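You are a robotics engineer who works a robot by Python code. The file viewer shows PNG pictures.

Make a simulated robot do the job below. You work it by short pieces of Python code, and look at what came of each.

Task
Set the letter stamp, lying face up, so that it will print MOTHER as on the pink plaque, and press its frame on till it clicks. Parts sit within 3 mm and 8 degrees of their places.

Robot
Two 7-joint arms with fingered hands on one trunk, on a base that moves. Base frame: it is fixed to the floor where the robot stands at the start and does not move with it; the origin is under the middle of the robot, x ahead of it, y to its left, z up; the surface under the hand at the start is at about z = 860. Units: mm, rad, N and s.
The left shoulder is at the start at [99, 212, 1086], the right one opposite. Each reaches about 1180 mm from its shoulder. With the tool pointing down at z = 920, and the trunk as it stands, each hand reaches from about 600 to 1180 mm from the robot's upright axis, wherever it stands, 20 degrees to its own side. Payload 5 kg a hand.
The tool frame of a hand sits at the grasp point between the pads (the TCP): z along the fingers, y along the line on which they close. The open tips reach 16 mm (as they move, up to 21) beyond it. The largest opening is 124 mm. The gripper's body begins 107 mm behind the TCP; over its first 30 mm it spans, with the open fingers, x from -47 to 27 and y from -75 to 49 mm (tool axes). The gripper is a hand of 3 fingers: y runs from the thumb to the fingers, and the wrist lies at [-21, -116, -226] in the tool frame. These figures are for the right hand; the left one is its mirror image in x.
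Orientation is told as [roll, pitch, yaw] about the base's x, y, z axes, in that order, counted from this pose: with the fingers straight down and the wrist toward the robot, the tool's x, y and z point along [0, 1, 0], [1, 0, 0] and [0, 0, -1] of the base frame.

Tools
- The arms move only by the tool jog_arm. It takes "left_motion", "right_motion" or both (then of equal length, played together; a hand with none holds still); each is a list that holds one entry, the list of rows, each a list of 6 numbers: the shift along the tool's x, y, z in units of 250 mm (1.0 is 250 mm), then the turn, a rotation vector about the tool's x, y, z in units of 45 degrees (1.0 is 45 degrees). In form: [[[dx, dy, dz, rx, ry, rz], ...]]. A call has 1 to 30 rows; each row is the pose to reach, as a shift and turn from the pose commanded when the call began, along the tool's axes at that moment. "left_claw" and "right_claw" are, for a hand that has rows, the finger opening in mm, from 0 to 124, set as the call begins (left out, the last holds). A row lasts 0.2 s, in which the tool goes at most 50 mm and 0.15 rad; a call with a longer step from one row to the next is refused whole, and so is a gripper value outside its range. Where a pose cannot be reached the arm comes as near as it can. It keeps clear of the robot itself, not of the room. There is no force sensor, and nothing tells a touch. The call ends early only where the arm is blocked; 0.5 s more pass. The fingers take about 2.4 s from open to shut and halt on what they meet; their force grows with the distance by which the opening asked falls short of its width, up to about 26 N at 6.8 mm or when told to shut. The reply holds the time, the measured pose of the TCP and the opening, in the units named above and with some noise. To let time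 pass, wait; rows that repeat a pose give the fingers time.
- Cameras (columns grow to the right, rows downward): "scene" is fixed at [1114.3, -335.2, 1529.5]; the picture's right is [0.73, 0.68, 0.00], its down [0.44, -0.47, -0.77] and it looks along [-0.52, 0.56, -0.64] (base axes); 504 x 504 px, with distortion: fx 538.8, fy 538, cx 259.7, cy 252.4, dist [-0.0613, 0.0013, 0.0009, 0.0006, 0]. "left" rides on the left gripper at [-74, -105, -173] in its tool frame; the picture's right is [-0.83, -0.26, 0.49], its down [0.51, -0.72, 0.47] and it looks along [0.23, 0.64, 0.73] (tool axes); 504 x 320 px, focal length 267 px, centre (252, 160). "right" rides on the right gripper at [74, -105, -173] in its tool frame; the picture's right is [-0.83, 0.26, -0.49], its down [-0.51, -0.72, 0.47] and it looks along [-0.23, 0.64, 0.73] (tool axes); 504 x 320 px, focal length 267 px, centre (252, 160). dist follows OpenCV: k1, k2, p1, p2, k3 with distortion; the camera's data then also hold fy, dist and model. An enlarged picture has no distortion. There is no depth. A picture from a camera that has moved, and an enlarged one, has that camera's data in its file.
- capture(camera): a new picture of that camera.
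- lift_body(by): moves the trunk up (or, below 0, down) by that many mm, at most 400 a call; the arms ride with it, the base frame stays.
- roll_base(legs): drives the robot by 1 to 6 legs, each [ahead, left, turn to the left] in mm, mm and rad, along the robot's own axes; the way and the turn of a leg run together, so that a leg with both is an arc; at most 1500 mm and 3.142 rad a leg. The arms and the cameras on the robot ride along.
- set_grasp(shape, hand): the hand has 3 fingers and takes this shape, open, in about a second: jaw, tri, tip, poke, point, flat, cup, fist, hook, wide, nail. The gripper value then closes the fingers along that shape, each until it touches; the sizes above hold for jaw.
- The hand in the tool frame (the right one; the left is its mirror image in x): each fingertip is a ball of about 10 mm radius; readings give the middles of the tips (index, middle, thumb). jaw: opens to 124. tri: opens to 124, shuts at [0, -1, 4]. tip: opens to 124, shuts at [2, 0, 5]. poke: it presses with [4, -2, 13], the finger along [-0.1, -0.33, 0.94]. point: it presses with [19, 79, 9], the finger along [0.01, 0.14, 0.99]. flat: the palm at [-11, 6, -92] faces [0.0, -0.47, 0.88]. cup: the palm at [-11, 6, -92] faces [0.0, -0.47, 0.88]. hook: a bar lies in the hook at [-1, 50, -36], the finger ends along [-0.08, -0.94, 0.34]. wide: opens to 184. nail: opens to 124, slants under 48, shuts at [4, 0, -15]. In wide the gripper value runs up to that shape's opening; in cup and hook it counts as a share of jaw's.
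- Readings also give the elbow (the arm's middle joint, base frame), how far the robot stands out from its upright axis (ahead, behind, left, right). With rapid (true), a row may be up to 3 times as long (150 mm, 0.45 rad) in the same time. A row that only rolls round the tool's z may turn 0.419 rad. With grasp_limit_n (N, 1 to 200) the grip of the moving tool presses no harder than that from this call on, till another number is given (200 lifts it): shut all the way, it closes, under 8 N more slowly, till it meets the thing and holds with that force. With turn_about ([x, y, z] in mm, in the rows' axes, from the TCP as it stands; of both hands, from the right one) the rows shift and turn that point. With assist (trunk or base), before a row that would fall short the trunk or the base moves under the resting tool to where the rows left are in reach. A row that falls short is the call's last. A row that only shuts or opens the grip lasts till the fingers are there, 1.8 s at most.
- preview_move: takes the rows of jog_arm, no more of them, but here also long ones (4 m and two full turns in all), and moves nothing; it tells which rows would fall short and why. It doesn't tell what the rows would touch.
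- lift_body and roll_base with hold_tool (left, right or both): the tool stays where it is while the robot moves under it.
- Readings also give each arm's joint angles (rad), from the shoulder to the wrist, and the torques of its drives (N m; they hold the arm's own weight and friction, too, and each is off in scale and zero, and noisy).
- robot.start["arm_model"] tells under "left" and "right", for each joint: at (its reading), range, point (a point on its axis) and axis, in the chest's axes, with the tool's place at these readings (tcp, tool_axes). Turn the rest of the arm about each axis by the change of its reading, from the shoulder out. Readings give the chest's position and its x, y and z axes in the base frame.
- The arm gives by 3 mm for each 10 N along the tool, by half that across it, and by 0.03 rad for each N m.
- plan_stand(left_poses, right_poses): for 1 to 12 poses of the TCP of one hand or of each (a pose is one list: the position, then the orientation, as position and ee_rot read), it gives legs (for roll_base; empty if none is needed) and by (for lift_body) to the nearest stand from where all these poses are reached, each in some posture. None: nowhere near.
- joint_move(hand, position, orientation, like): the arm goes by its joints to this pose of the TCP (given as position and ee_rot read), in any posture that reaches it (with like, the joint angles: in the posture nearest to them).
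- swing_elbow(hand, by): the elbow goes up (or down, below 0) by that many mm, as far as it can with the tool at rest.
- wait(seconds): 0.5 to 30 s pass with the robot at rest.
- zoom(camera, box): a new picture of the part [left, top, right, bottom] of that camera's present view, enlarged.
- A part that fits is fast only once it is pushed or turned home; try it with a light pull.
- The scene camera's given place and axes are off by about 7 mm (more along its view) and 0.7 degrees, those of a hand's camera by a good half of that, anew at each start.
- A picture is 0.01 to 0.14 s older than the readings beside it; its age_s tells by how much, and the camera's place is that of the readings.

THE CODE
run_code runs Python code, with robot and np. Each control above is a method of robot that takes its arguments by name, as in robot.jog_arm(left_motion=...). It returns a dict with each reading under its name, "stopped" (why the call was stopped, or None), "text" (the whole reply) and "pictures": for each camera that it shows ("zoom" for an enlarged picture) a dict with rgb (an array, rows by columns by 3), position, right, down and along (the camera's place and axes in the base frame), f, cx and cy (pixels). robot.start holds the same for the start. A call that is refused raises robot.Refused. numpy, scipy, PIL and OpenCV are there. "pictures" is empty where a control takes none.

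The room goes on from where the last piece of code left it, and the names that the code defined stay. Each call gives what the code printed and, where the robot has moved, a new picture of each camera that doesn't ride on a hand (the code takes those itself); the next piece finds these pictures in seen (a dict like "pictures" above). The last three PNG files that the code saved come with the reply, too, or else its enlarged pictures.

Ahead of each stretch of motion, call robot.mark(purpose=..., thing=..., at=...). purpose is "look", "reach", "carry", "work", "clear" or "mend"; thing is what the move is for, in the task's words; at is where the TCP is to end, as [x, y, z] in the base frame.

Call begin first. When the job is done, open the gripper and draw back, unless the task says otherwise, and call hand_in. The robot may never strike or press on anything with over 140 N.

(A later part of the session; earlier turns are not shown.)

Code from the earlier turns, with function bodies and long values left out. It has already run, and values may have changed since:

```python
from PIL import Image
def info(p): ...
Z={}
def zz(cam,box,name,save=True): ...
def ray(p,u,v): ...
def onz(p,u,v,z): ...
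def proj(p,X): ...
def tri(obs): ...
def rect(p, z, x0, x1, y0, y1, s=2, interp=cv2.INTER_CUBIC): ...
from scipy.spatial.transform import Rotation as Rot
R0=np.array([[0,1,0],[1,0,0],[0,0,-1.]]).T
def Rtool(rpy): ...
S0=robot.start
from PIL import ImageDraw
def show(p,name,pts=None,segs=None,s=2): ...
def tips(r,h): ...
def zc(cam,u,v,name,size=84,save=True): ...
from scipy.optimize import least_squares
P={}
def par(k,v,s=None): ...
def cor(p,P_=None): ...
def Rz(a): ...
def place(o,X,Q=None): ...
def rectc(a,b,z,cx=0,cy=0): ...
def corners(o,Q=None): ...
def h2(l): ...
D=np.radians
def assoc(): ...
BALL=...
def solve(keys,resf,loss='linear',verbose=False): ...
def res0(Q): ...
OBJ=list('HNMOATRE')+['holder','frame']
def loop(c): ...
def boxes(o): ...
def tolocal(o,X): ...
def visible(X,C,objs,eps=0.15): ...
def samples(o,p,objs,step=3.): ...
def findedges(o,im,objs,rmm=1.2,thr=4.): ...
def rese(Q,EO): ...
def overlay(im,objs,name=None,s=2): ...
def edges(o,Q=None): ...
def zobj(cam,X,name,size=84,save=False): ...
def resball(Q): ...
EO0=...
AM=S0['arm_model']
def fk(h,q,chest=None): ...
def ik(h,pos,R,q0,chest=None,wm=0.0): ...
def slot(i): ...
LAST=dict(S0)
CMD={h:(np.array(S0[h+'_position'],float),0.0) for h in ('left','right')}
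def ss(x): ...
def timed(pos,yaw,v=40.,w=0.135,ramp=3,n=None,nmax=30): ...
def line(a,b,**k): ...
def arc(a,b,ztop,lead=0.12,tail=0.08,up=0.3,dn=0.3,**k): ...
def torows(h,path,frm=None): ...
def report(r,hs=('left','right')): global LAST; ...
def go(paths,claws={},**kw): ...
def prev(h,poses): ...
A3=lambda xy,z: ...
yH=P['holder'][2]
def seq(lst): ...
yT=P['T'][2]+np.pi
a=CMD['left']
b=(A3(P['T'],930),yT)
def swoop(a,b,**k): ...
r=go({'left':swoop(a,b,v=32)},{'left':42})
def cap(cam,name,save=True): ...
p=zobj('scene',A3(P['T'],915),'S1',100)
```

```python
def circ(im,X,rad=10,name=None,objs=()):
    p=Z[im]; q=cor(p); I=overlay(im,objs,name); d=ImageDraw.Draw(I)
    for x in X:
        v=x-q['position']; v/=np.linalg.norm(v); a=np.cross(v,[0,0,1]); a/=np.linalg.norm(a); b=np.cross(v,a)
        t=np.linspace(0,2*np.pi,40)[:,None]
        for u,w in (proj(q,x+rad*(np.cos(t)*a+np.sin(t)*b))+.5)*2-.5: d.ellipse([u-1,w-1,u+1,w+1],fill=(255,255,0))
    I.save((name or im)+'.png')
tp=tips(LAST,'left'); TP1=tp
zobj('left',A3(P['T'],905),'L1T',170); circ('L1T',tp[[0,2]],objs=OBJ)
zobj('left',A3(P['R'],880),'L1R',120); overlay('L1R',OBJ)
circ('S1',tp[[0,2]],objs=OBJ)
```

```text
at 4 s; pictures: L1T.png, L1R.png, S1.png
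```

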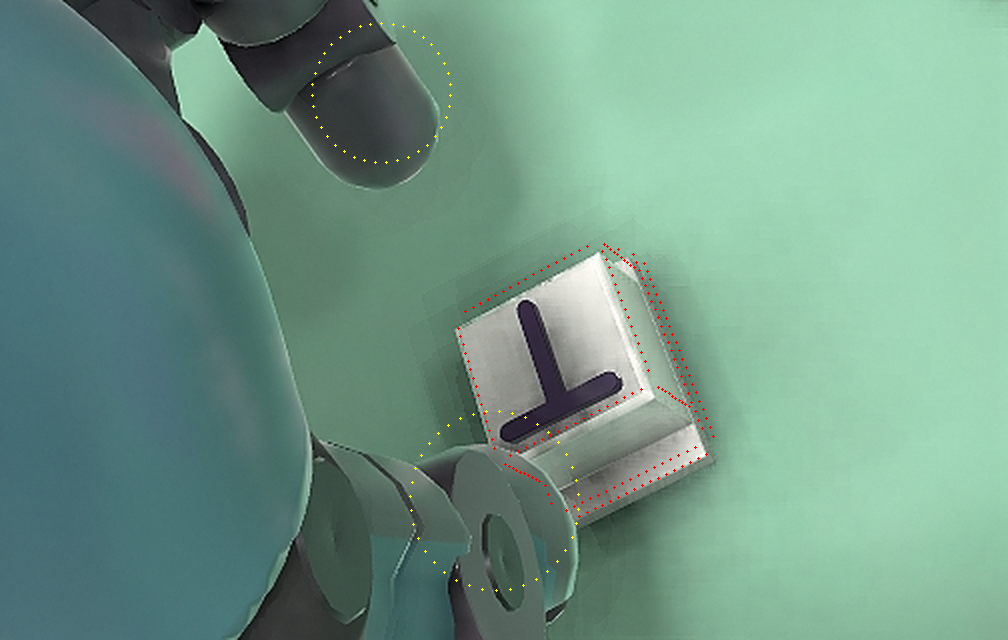

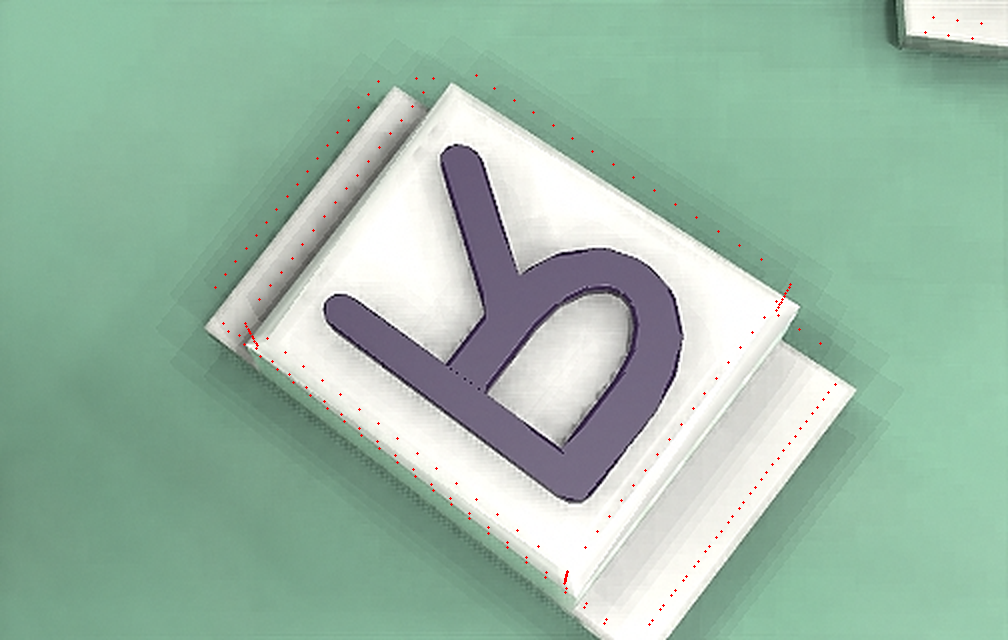

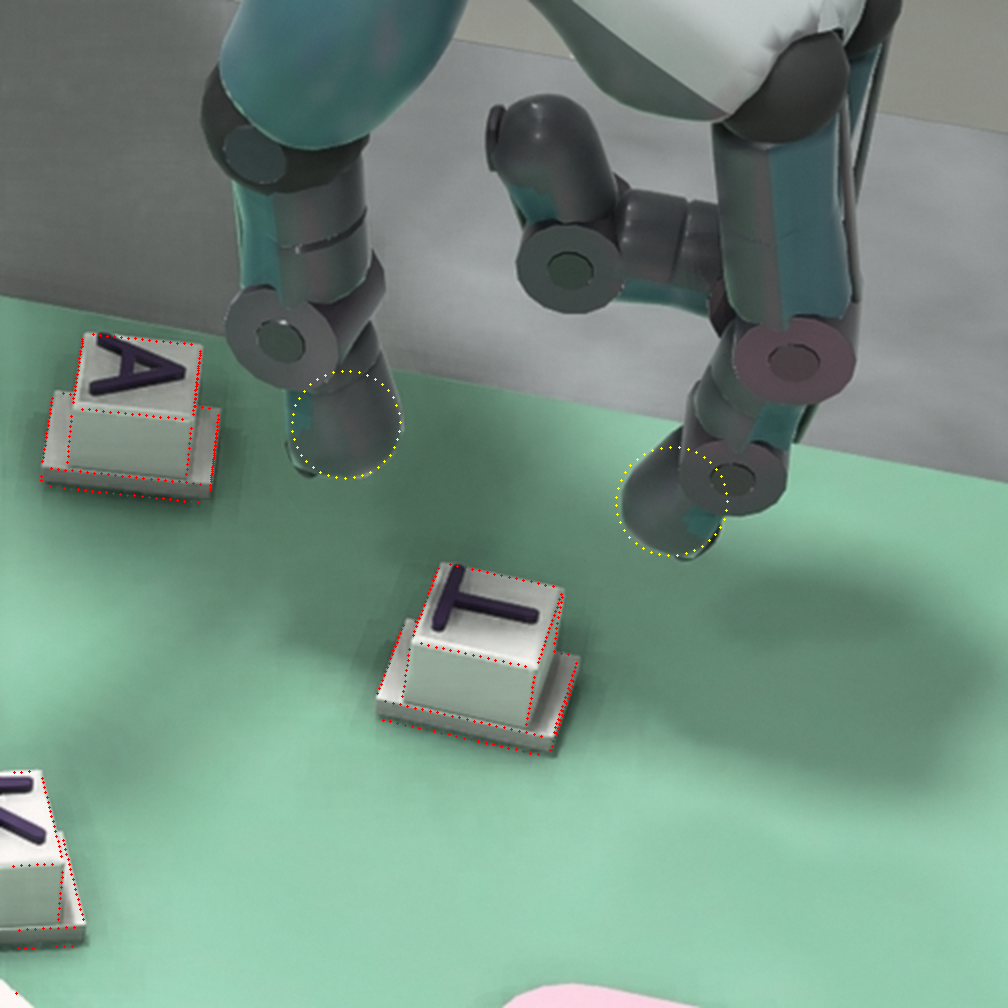

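```python
def setpn(ims,key):
    par(key,np.zeros(6),[.25,.25,.25,.001,.001,.001])
    for im in ims: Z[im]['pn']=key
    PN.append(key)
PN=[]
setpn(['l1','l2','l3','l4','lT','lE'],'pnL0'); setpn(['r1','r2','trr','rH','rM','rO'],'pnR0')
zobj('left',A3(P['E'],880),'L1E',120)
setpn(['L1T','L1R','L1E'],'pnL1')
BALL+=[('L1T',TP1[0],h2([(376,126)])[0],1.5),('S1',TP1[2],h2([(347,422)])[0],1.2),('S1',TP1[0],h2([(671,503)])[0],1.2)]
def darkmask(im,thr=0):
    rgb=Z[im]['rgb'].astype(float); 
    return None
MO2=[('T','L1T',h2([(601,251),(455,329),(654,400)]),range(4)),('R','L1R',h2([(451,82),(800,307),(246,346)]),range(4))]
MO=MO2; AS=assoc()
CAL=['scene','right','left','zm']
solve(CAL+OBJ+PN,lambda Q:rese(Q,EO0)+res0(Q),'soft_l1')
EO1=[]
for it,rm in enumerate([0.9,0.6]):
    EO1=[e for im,o in [('L1T','T'),('L1R','R'),('L1E','E')] for e in [findedges(o,im,OBJ,rm)] if e]
    for e in EO1: e['sig']*=2
    solve(CAL+['ld','fd','hd']+OBJ+PN,lambda Q:rese(Q,EO0+EO1)+resball(Q),'soft_l1',it==1)
print([np.round(x,1) for x in resball(P)])
circ('L1T',TP1[[0,2]],objs=OBJ); overlay('L1R',OBJ)
```

```text
cost 225.5938828253333 3568
scene [-0.022  9.182 -1.51   0.002 -0.003 -0.005] +- [1.27  0.817 1.016 0.001 0.001 0.001]
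right [-4.363  1.303 -0.988  0.007 -0.005 -0.005] +- [1.063 0.669 1.147 0.002 0.003 0.002]
left [ 1.023 -5.45   4.904 -0.005 -0.004  0.001] +- [0.669 0.89  0.568 0.002 0.002 0.002]
zm [871.419] +- [0.701]
ld [23.85  26.008 19.946 33.924 26.207  4.572] +- [0.059 0.061 0.097 0.077 0.078 0.091]
fd [211.201  56.856 179.469  26.482   9.692] +- [0.313 0.124 0.306 0.115 0.113]
hd [203.241  49.74   14.564  30.061  29.134  34.456   5.502] +- [0.464 0.156 0.267 0.066 0.865 0.333 0.445]
H [690.812 -93.716  -0.322] +- [0.716 0.498 0.004]
N [773.887 -88.95    0.333] +- [0.683 0.499 0.006]
M [952.928  63.591  -0.243] +- [0.572 0.593 0.004]
O [771.623  64.797   1.307] +- [0.529 0.466 0.004]
A [614.697 394.316   0.583] +- [0.524 0.594 0.005]
T [710.767 378.501  -2.74 ] +- [0.454 0.584 0.004]
R [679.525 266.297  -2.307] +- [0.455 0.508 0.004]
E [717.299 219.359  -0.195] +- [0.447 0.484 0.005]
holder [638.774 129.648   0.435] +- [0.539 0.468 0.002]
frame [818.966  20.315  -1.134] +- [0.57  0.483 0.002]
pnL0 [-0.018  0.186  0.131 -0.001 -0.001 -0.   ] +- [0.234 0.309 0.289 0.001 0.001 0.001]
pnR0 [-0.017  0.008 -0.004  0.    -0.    -0.   ] +- [0.251 0.25  0.25  0.001 0.001 0.001]
pnL1 [ 0.025 -0.225 -0.114  0.001  0.     0.   ] +- [0.234 0.334 0.278 0.001 0.001 0.001]
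[array([-0.6,  1.9]), array([-0.2,  0.3]), array([-0.4,  0.2]), array([-0.6, -0.5]), array([-1. ,  0.4]), array([-0.3, -0.6]), array([-0.7, -2.8]), array([-0.7,  1.2]), array([ 0.2, -0.5])]
at 4 s; pictures: L1T.png, L1R.png
```

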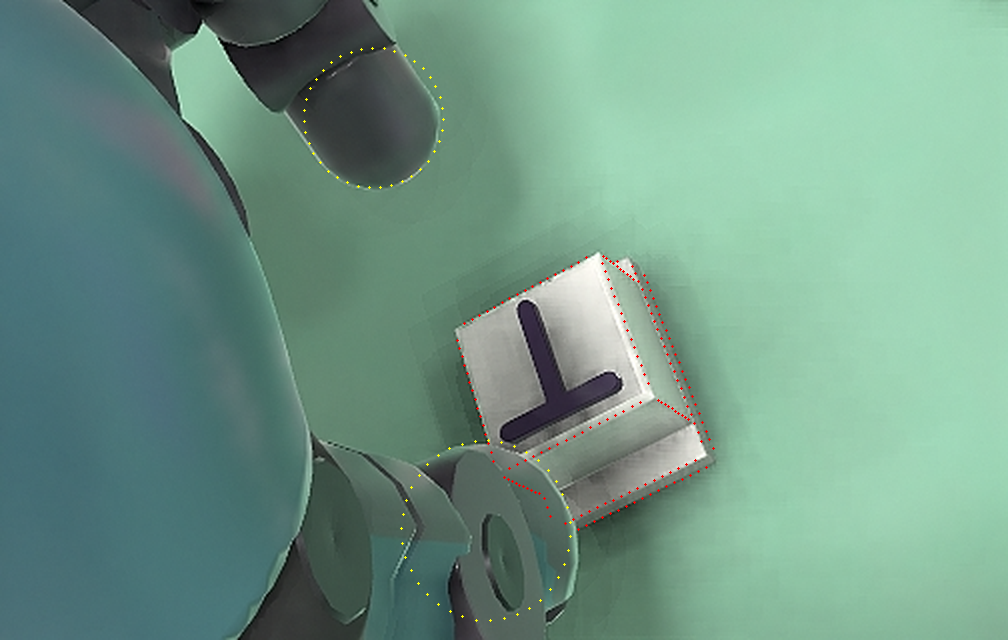

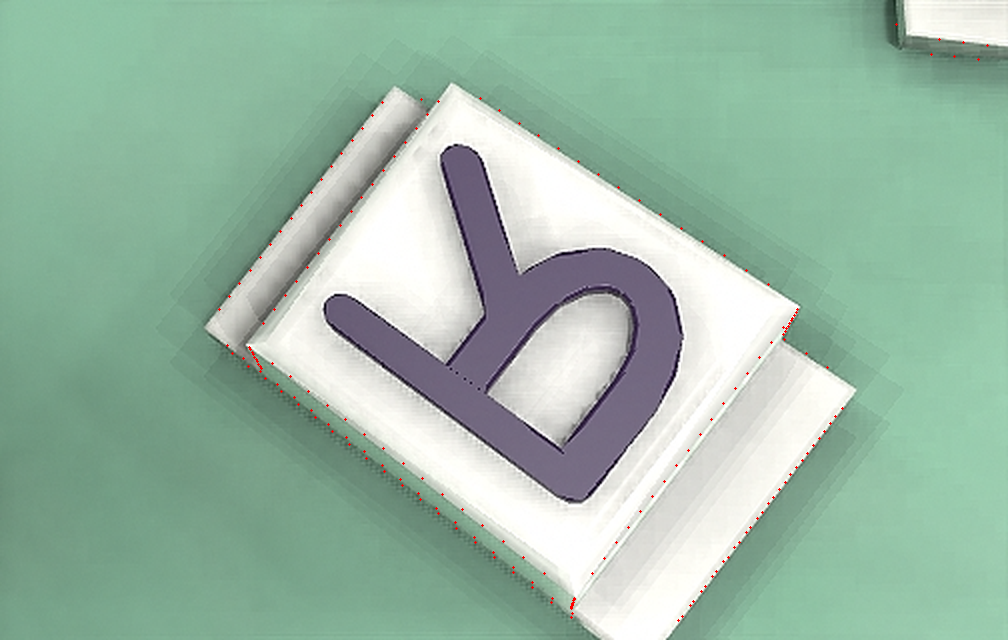

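```python
ZG=20.5   # TCP height over a held letter's base
def zm(): return float(P['zm'][0])
def pinch(h,target,force=12):
    go({h:line(CMD[h],target,v=14,ramp=2)})
    return go({h:[CMD[h]]},{h:0},grasp_limit_n=force)
yT=P['T'][2]+np.pi
r=pinch('left',(A3(P['T'],zm()+ZG),yT))
tp=tips(r,'left')
zobj('left',A3(P['T'],885),'L2T',130); circ('L2T',tp[[0,2]],objs=OBJ)
zobj('scene',A3(P['T'],890),'S2',84); circ('S2',tp[[0,2]],objs=OBJ)
```

```text
left pos [711.2, 377.5, 892.6] err [ 0.4 -1.   0.7] rot [-0.002, 0.001, 0.402] cmd yaw 0.402 grip 41.8 tips [[-0.4, 30.1, 4.9], [13.5, -4.5, -57.1], [-0.1, -31.5, 3.3]]
   q [1.497, 1.119, -0.646, 2.108, 0.846, -1.679, 1.084] tau [26.2, 15.56, 17.25, 1.04, -0.96, 1.07, 0.44]
t 4.8 stopped None chest [81.8, 0.6, 1099.0]
left pos [711.1, 377.4, 893.0] err [ 0.3 -1.1  1.1] rot [-0.002, 0.001, 0.402] cmd yaw 0.402 grip 20.2 tips [[-2.9, 16.6, 5.6], [13.0, -4.5, -64.1], [0.5, -22.1, 3.6]]
   q [1.497, 1.119, -0.646, 2.108, 0.846, -1.679, 1.084] tau [25.93, 15.36, 16.61, 0.77, -0.89, 1.03, 0.47]
t 6.7 stopped None chest [81.8, 0.5, 1099.0]
at 7 s; pictures: scene, L2T.png, S2.png
```

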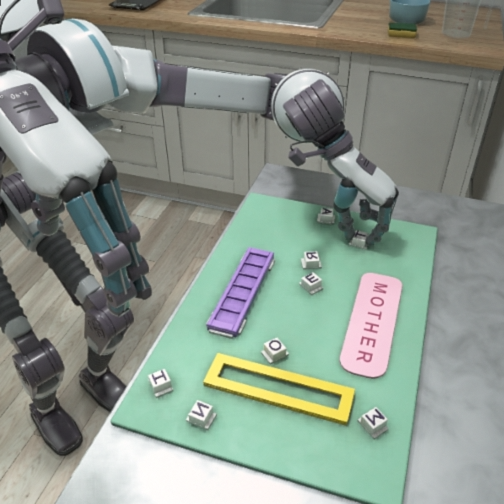

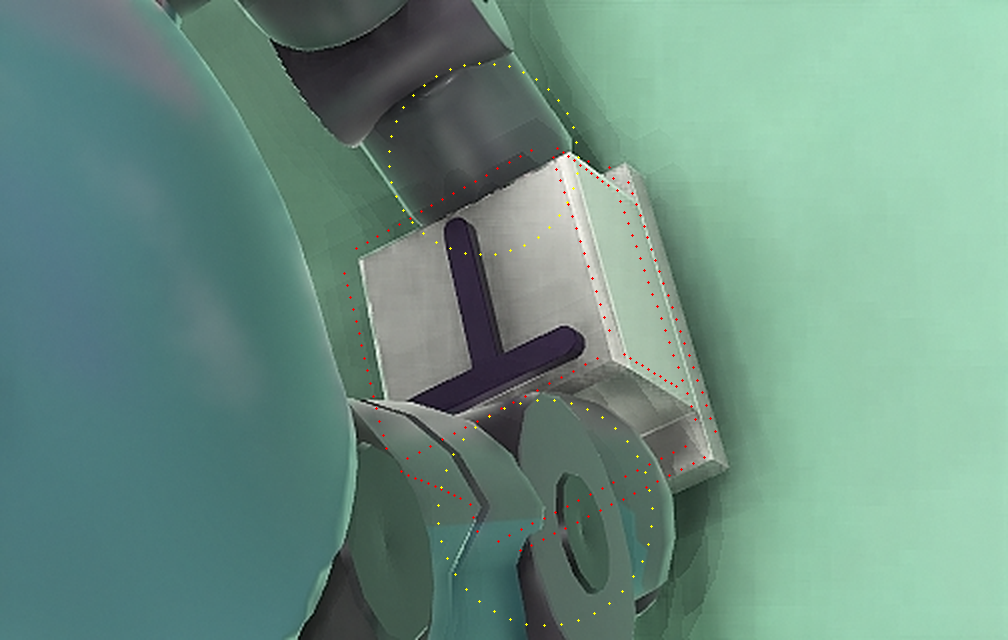

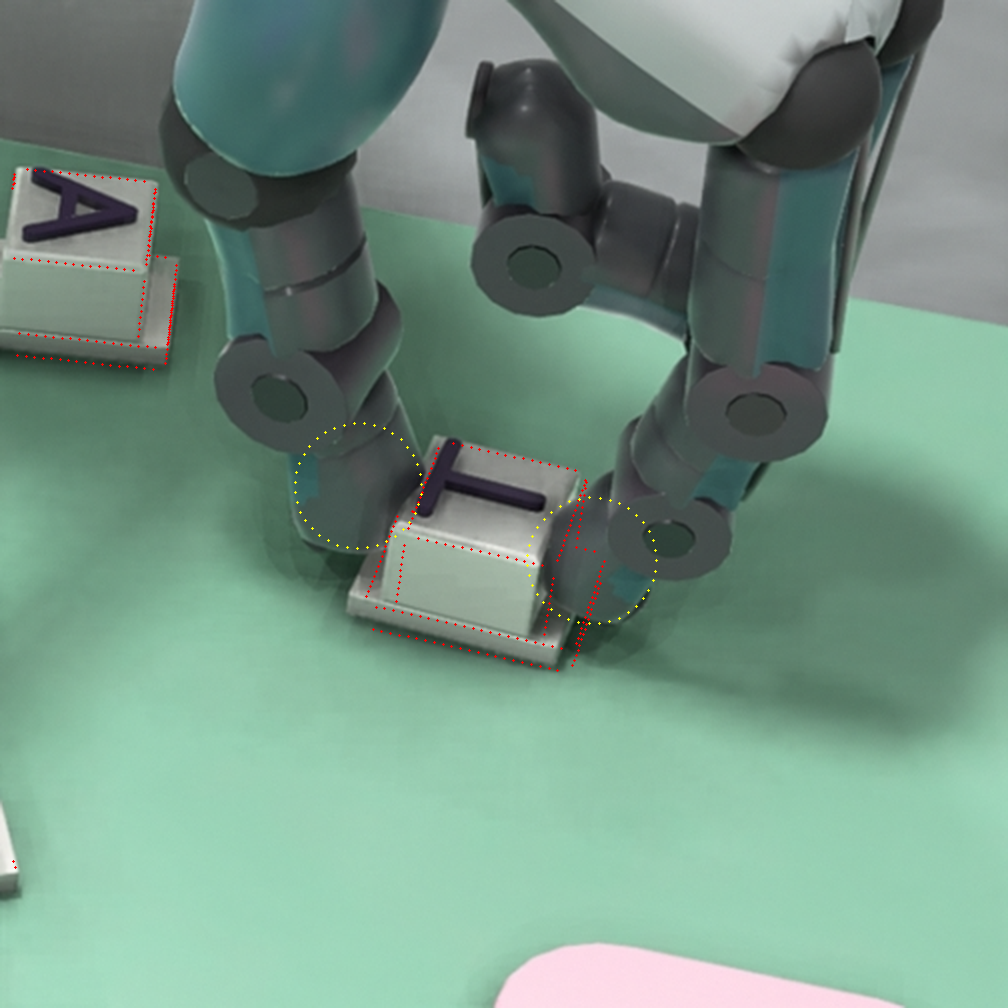

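```python
def occl(r,h):
    R=Rtool(r[h+'_ee_rot']); p=np.array(r[h+'_position']); t=np.array(r[h+'_fingertips']); S=[]
    idx=[0] if r[h+'_shape'] in('tip','nail') else [0,1]
    for i in idx:
        for k,rad in [(0,10),(.5,10.5),(1,12),(1.7,11.5),(2.5,12)]: S.append((p+R@(t[i]+k*np.array([0,10,-15])),rad))
    for k,rad in [(0,11.5),(.4,12),(1,13),(1.6,13),(2.2,14),(3,18),(4,23)]: S.append((p+R@(t[2]+k*np.array([0,-7,-22])),rad))
    return S
_samples=samples
def samples(o,p,objs,step=3.):
    ii,tt,uv,n,X=_samples(o,p,objs,step)
    if 'occ' in p and len(ii):
        C=cor(p)['position']; d=X-C; L=np.linalg.norm(d,axis=1); d=d/L[:,None]; ok=np.ones(len(X),bool)
        for c,rad in p['occ']:
            t=d@(c-C); dist=np.linalg.norm((c-C)[None]-t[:,None]*d,axis=1)
            ok&=~((dist<rad)&(t<L+2))
        ii,tt,uv,n,X=ii[ok],tt[ok],uv[ok],n[ok],X[ok]
    return ii,tt,uv,n,X
def fitobj(o,ims,others=(),rms=(2.5,1.5,0.9,0.6,0.5),verbose=True):
    for rm in rms:
        E=[e for im in ims for e in [findedges(o,im,[o]+list(others),rm)] if e]
        SD=solve([o],lambda Q:rese(Q,E),'soft_l1' if rm>1 else 'cauchy')
    rr=[np.abs(x) for x in rese(P,E)]
    if verbose: print(o,'xy',P[o][:2].round(2),'yaw %.1f'%np.degrees(P[o][2]),'dz,tilt',(P[o][3:]*[1,57.3,57.3]).round(1) if len(P[o])>3 else '','sd',SD[o].round(3),[(e['im'],len(x),round(float(np.median(x)),2)) for e,x in zip(E,rr)])
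    return E
def inhand(o,r,h):
    R=Rtool(r[h+'_ee_rot']); p=np.array(r[h+'_position'])
    O=place(o,np.zeros((1,3)))[0]; B=(place(o,np.eye(3))-O).T
    return R.T@(O-p),R.T@B
def setpose(o,O,B,sig=(3,3,.1,2,.06,.06)):
    yaw=np.arctan2(B[1,0],B[0,0]); rv=Rot.from_matrix(Rz(-yaw)@B).as_rotvec()
    par(o,[O[0],O[1],yaw+rv[2],O[2]-zm(),rv[0],rv[1]],sig)
def fromhand(o,G,r,h,**k):
    R=Rtool(r[h+'_ee_rot']); p=np.array(r[h+'_position']); setpose(o,p+R@G[0],R@G[1],**k)
for im in ['L2T','S2']: Z[im]['occ']=occl(LAST,'left')
v=P['T']; par('Th',[v[0]-2,v[1]-1.5,v[2]+0.03,0,0,0],[3,3,.1,1,.05,.05])
fitobj('Th',['L2T','S2'])
G=inhand('Th',LAST,'left'); print(G[0].round(1),G[1].round(3))
overlay('L2T',['Th']); overlay('S2',['Th'])
```

```text
Th xy [709.69 375.86] yaw -159.6 dz,tilt [ 2.3  3.  -0.7] sd [0.152 0.119 0.006 0.151 0.006 0.008] [('L2T', 38, 0.3), ('S2', 62, 0.54)]
[-0.8 -1.9 19.3] [[ 0.046 -0.998  0.05 ]
 [-0.999 -0.046  0.014]
 [-0.012 -0.05  -0.999]]
at 7 s; pictures: L2T.png, S2.png
```

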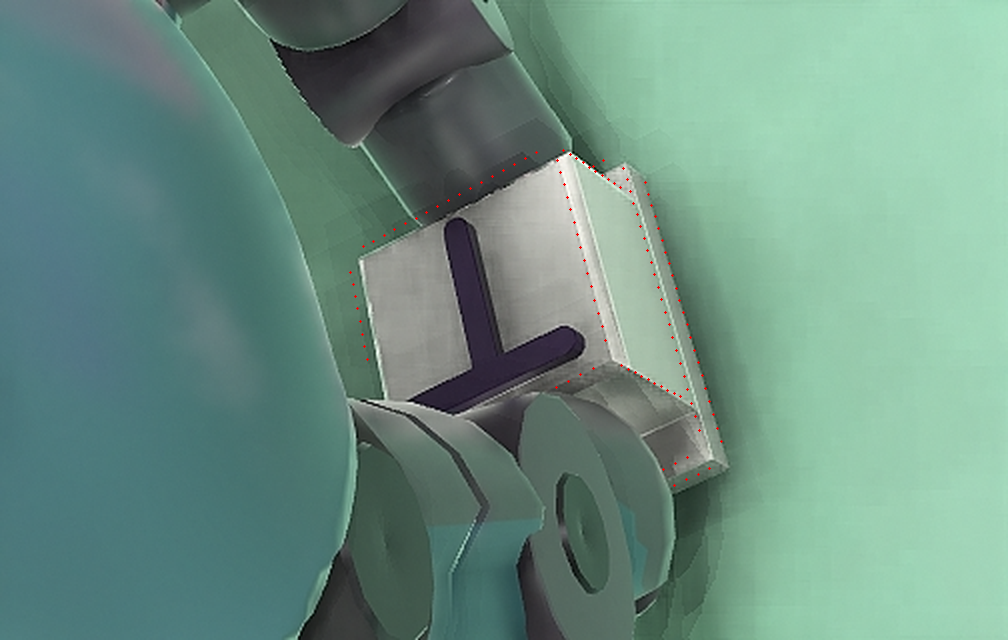

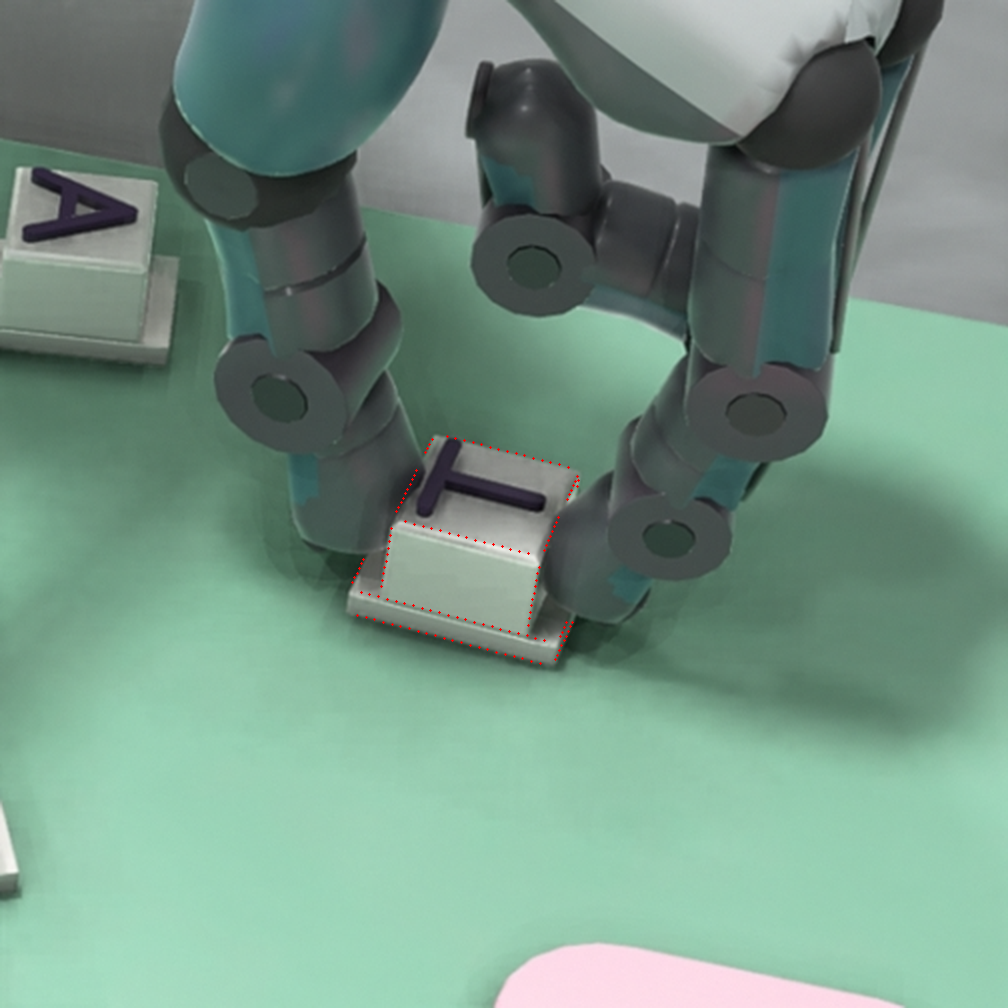

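```python
def fitpts(o,obs):
    global MO,AS
    MO=[(o,im,h2(pts),range(12)) for im,pts in obs]; AS=assoc()
    def rf(Q): return [(proj(cor(Z[im],Q),place(o,corners(o,Q),Q)[idx])-pts)/1.2 for o,im,pts,idx in AS]
    solve([o],rf,'soft_l1'); print([a[3] for a in AS],[np.round(x,1).ravel() for x in rf(P)]); print(P[o][:2].round(2),np.degrees(P[o][2]).round(1),(P[o][3:]*[1,57.3,57.3]).round(1))
v=P['T']; par('Th',[v[0]-2,v[1]-1.5,v[2]-0.03,0,0,0],[3,3,.1,1,.05,.05])
fitpts('Th',[('L2T',[(569,151),(358,258),(620,362),(711,458),(727,467)]),('S2',[(433,434),(581,472),(538,560),(346,613),(555,666)])])
fitobj('Th',['L2T','S2'],rms=(0.5,0.4))
G=inhand('Th',LAST,'left'); print(G[0].round(1),G[1].round(3))
overlay('L2T',['Th']); overlay('S2',['Th'])
```

```text
[[1, 2, 0, 4, 8], [3, 2, 1, 8, 9]] [array([-2.8, -1. , -2.9, -0.5,  0.2,  1. , -1.1, -0.7,  0.7,  0.4]), array([ 0.1,  0.2, -1.1, -0.2,  0.1,  1.6, -0.9,  1.2, -1.7,  2. ])]
[709.27 376.3 ] -159.6 [ 1.5  0.6 -0.8]
Th xy [709.18 376.5 ] yaw -159.5 dz,tilt [ 1.2 -0.4 -1.3] sd [0.133 0.117 0.006 0.17  0.01  0.007] [('L2T', 42, 0.32), ('S2', 56, 0.48)]
[-0.  -2.1 20.4] [[ 0.044 -0.999 -0.01 ]
 [-0.999 -0.044  0.021]
 [-0.021  0.009 -1.   ]]
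at 7 s; pictures: L2T.png, S2.png
```

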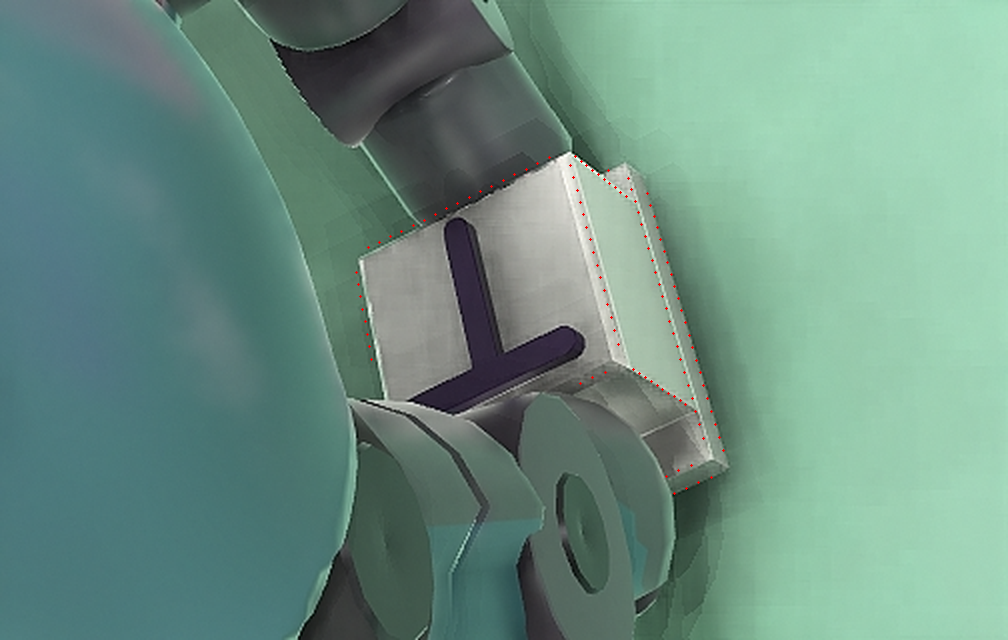

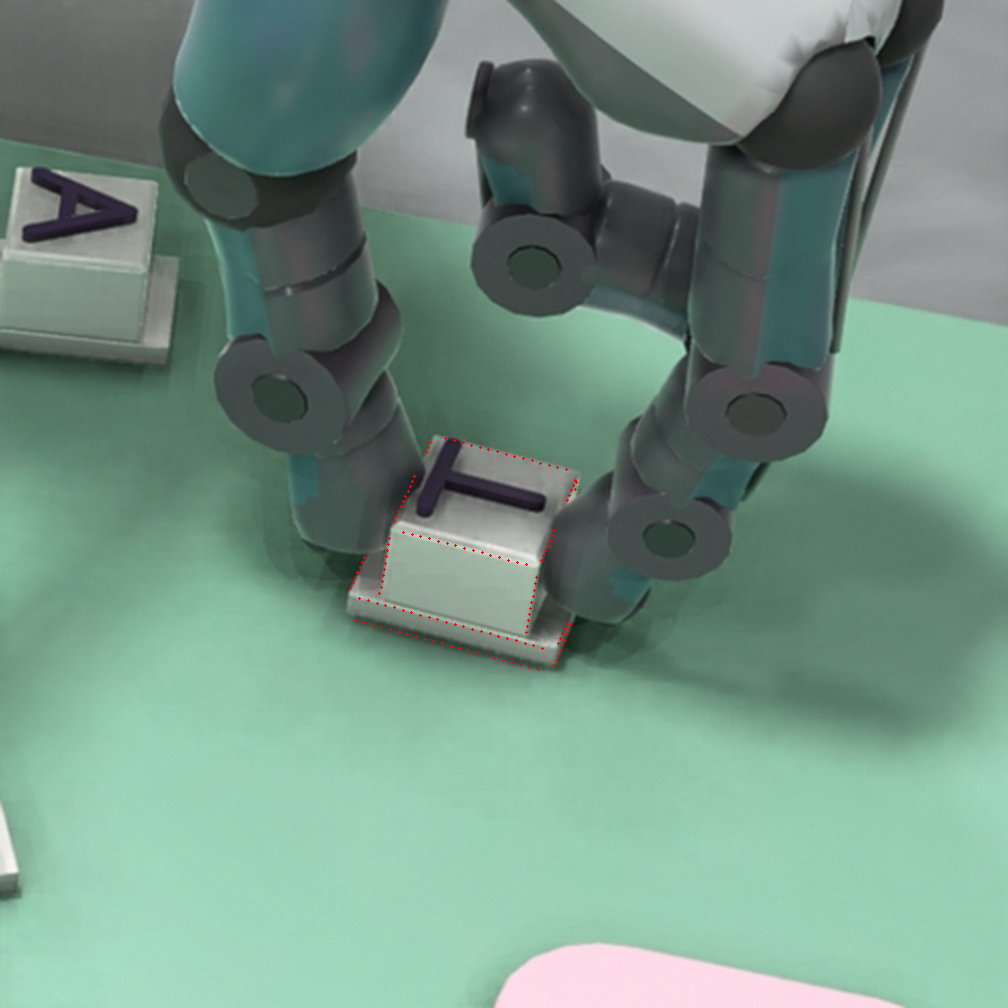

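```python
def wrap(a): return (a+np.pi)%(2*np.pi)-np.pi
def handfor(G,X,yaw_obj,near):
    # tool-down pose that puts the held thing's base middle at X with the given yaw
    B=R0@G[1]; y=yaw_obj-np.arctan2(B[1,0],B[0,0]); y=near+wrap(y-near)
    return (np.array(X)-Rtool([0,0,y])@G[0],y)
def ztop(): return zm()+P['hd'][2]
def zfloor(): return zm()+P['hd'][2]-P['hd'][6]
yH=P['holder'][2]
tg=handfor(G,A3(slot(2),ztop()+7),yH,D(-155)); print(tg)
path=arc(CMD['left'],tg,950,lead=0.08,tail=0.05,up=0.22,dn=0.25,w=0.145); print(len(path))
for p,y in path: print(p.round(0),round(np.degrees(y)),end=' | ')
prev('left',path)
```

```text
(array([643.26505164, 115.01796832, 913.38343701]), np.float64(-2.662436231749404))
25
[711. 379. 905.] 23 | [711. 378. 931.] 23 | [708. 366. 949.] 15 | [705. 354. 950.] 7 | [701. 342. 950.] -1 | [698. 330. 950.] -9 | [695. 318. 950.] -18 | [692. 305. 950.] -26 | [689. 293. 950.] -34 | [686. 281. 950.] -42 | [683. 269. 950.] -50 | [680. 257. 950.] -58 | [676. 244. 950.] -66 | [673. 232. 950.] -74 | [670. 220. 950.] -83 | [667. 208. 950.] -91 | [664. 196. 950.] -99 | [661. 184. 950.] -107 | [658. 171. 950.] -115 | [655. 159. 950.] -123 | [651. 147. 950.] -131 | [648. 135. 948.] -139 | [645. 123. 941.] -148 | [643. 115. 926.] -153 | [643. 115. 913.] -153 | every row is in reach
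left fingertips at the last pose, as now bent (base frame): [[627.0, 109.0, 908.0], [653.0, 106.0, 978.0], [663.0, 125.0, 910.0]]
at 7 s; pictures: scene
```

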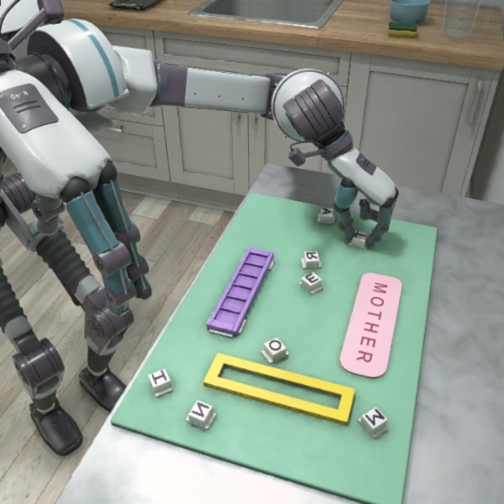

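```python
path=arc(CMD['left'],tg,945,lead=0.08,tail=0.06,up=0.22,dn=0.28,w=0.14,ramp=4); print(len(path))
robot.mark(purpose='carry',thing='letter T',at=[float(x) for x in handfor(G,A3(slot(2),zfloor()),yH,D(-155))[0]])
r=go({'left':path})
def look(h,X,tag,o=None,size=150):
    oc=occl(LAST,h)
    a=zobj(h,X,'W'+tag,size); a['occ']=oc
    b=zobj('scene',X,'S'+tag,84); b['occ']=oc
    return 'W'+tag,'S'+tag
fromhand('Th',G,r,'left')
ims=look('left',A3(slot(2),895),'3')
cap('left','L3',False); Z['L3']['occ']=occl(LAST,'left')
for im in ims+('L3',): overlay(im,['Th','holder','O','frame','H','N'])
```

```text
27
left pos [642.2, 114.6, 913.9] err [-1.1 -0.4  0.5] rot [0.002, 0.001, -2.66] cmd yaw -2.662 grip 20.7 tips [[-2.9, 16.6, 5.6], [13.0, -3.4, -71.0], [-0.9, -22.1, 2.5]]
   q [2.04, 0.682, -1.227, 1.702, 2.14, -1.834, -1.499] tau [37.89, 1.56, 17.65, -0.08, 1.3, 0.33, 0.38]
t 12.6 stopped None chest [82.9, 1.0, 1097.3]
at 13 s; pictures: scene, W3.png, S3.png, L3.png
```

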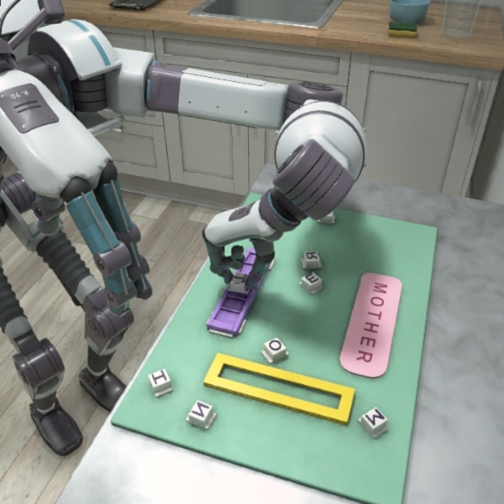

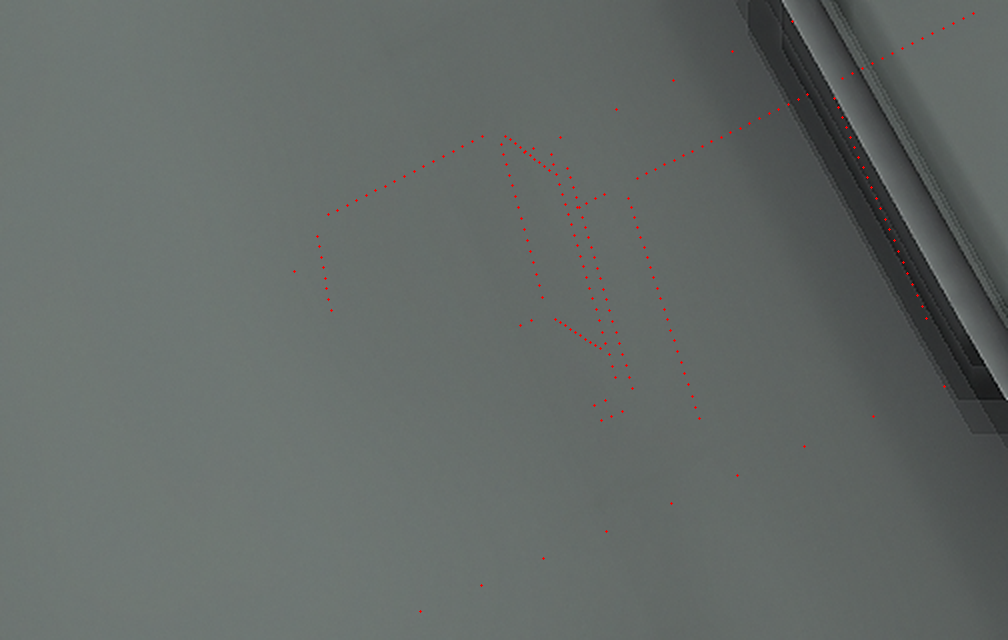

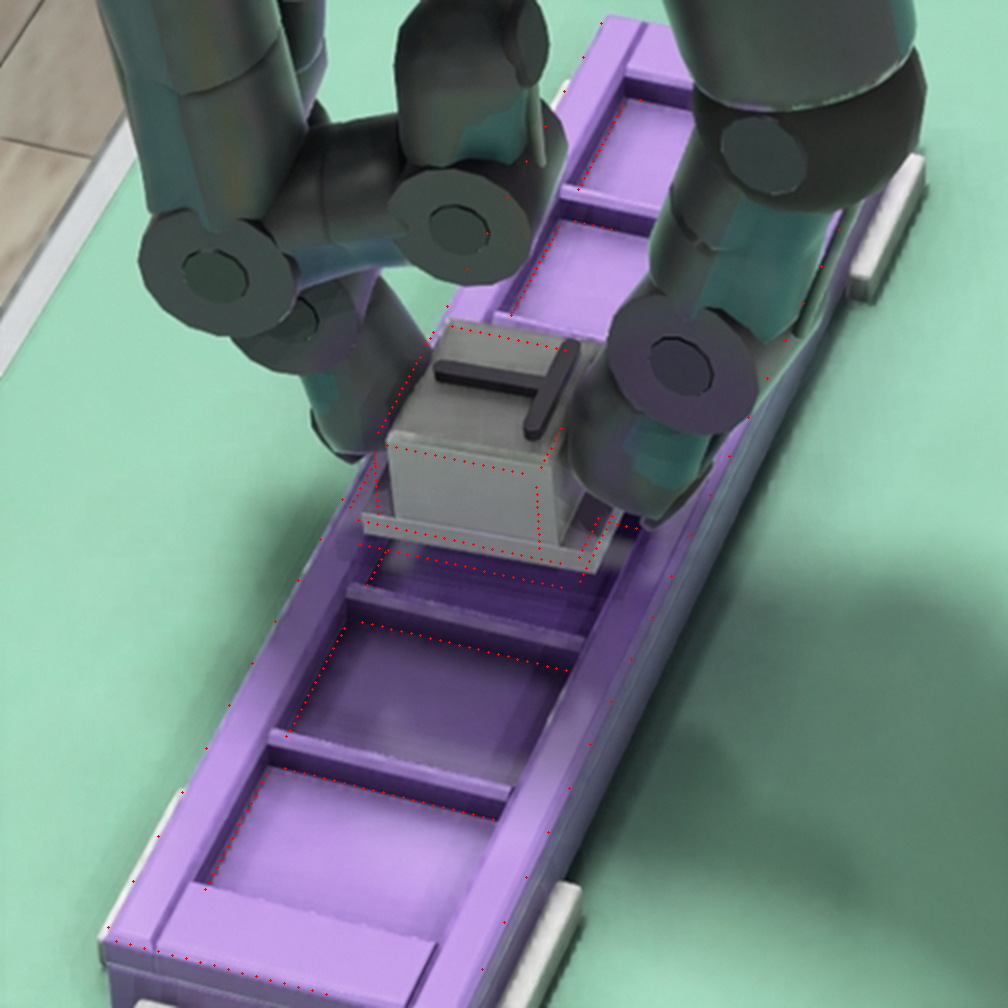

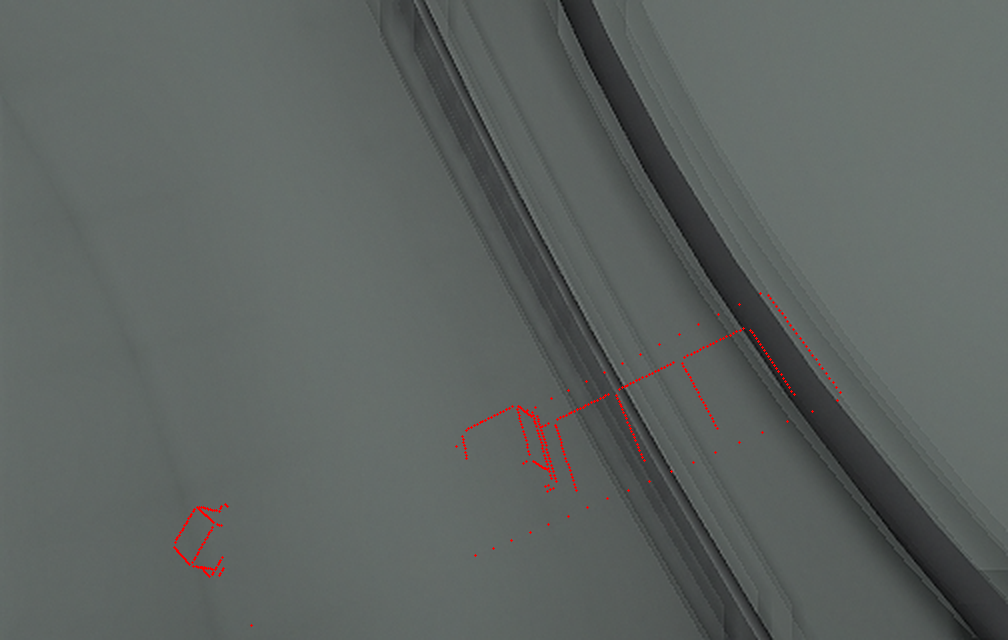

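```python
print(P['Th'])
fromhand('Th',G,LAST,'left',sig=(1.5,1.5,.1,1.2,.15,.08))
fitpts('Th',[('S3',[(452,319),(387,438),(553,461),(363,514),(365,532),(597,552),(598,573)])])
fitobj('Th',['S3'],rms=(0.5,0.4))
G2=inhand('Th',LAST,'left'); print(G2[0].round(1),G2[1].round(3))
tp=tips(LAST,'left'); print(tolocal('Th',tp[[0,2]]).round(1))
circ('S3',tp[[0,2]],objs=['Th'])
Image.fromarray(np.clip(Z['S3']['rgb'][140:320,150:350].astype(float)*1.5,0,255).astype(np.uint8)).resize((1000,900),Image.BICUBIC).save('crop.png')
```

```text
[644.08410325 115.58065989   0.43783982  22.08284207  -0.01142217  -0.02212586]
[[1, 2, 3, 6, 10, 7, 7]] [array([-0.6, -0.2,  1.2, -1. ,  0.3,  1. ,  0.3, -0.2,  0.5,  2.5, -1. ,  0.6, -1.4, -8.1])]
[645.18 118.06] 26.5 [22.5 -1.5 -3. ]
Th xy [643.8  119.34] yaw 26.1 dz,tilt [22.3  2.4 -2.8] sd [0.78  0.747 0.01  1.025 0.01  0.008] [('S3', 62, 0.22)]
[-3.5 -3.6 20.1] [[ 0.026 -0.999  0.043]
 [-0.998 -0.024  0.049]
 [-0.048 -0.044 -0.998]]
[[-19.5  -0.4  15.5]
 [ 19.4  -1.4  16.8]]
at 13 s; pictures: S3.png, crop.png
```

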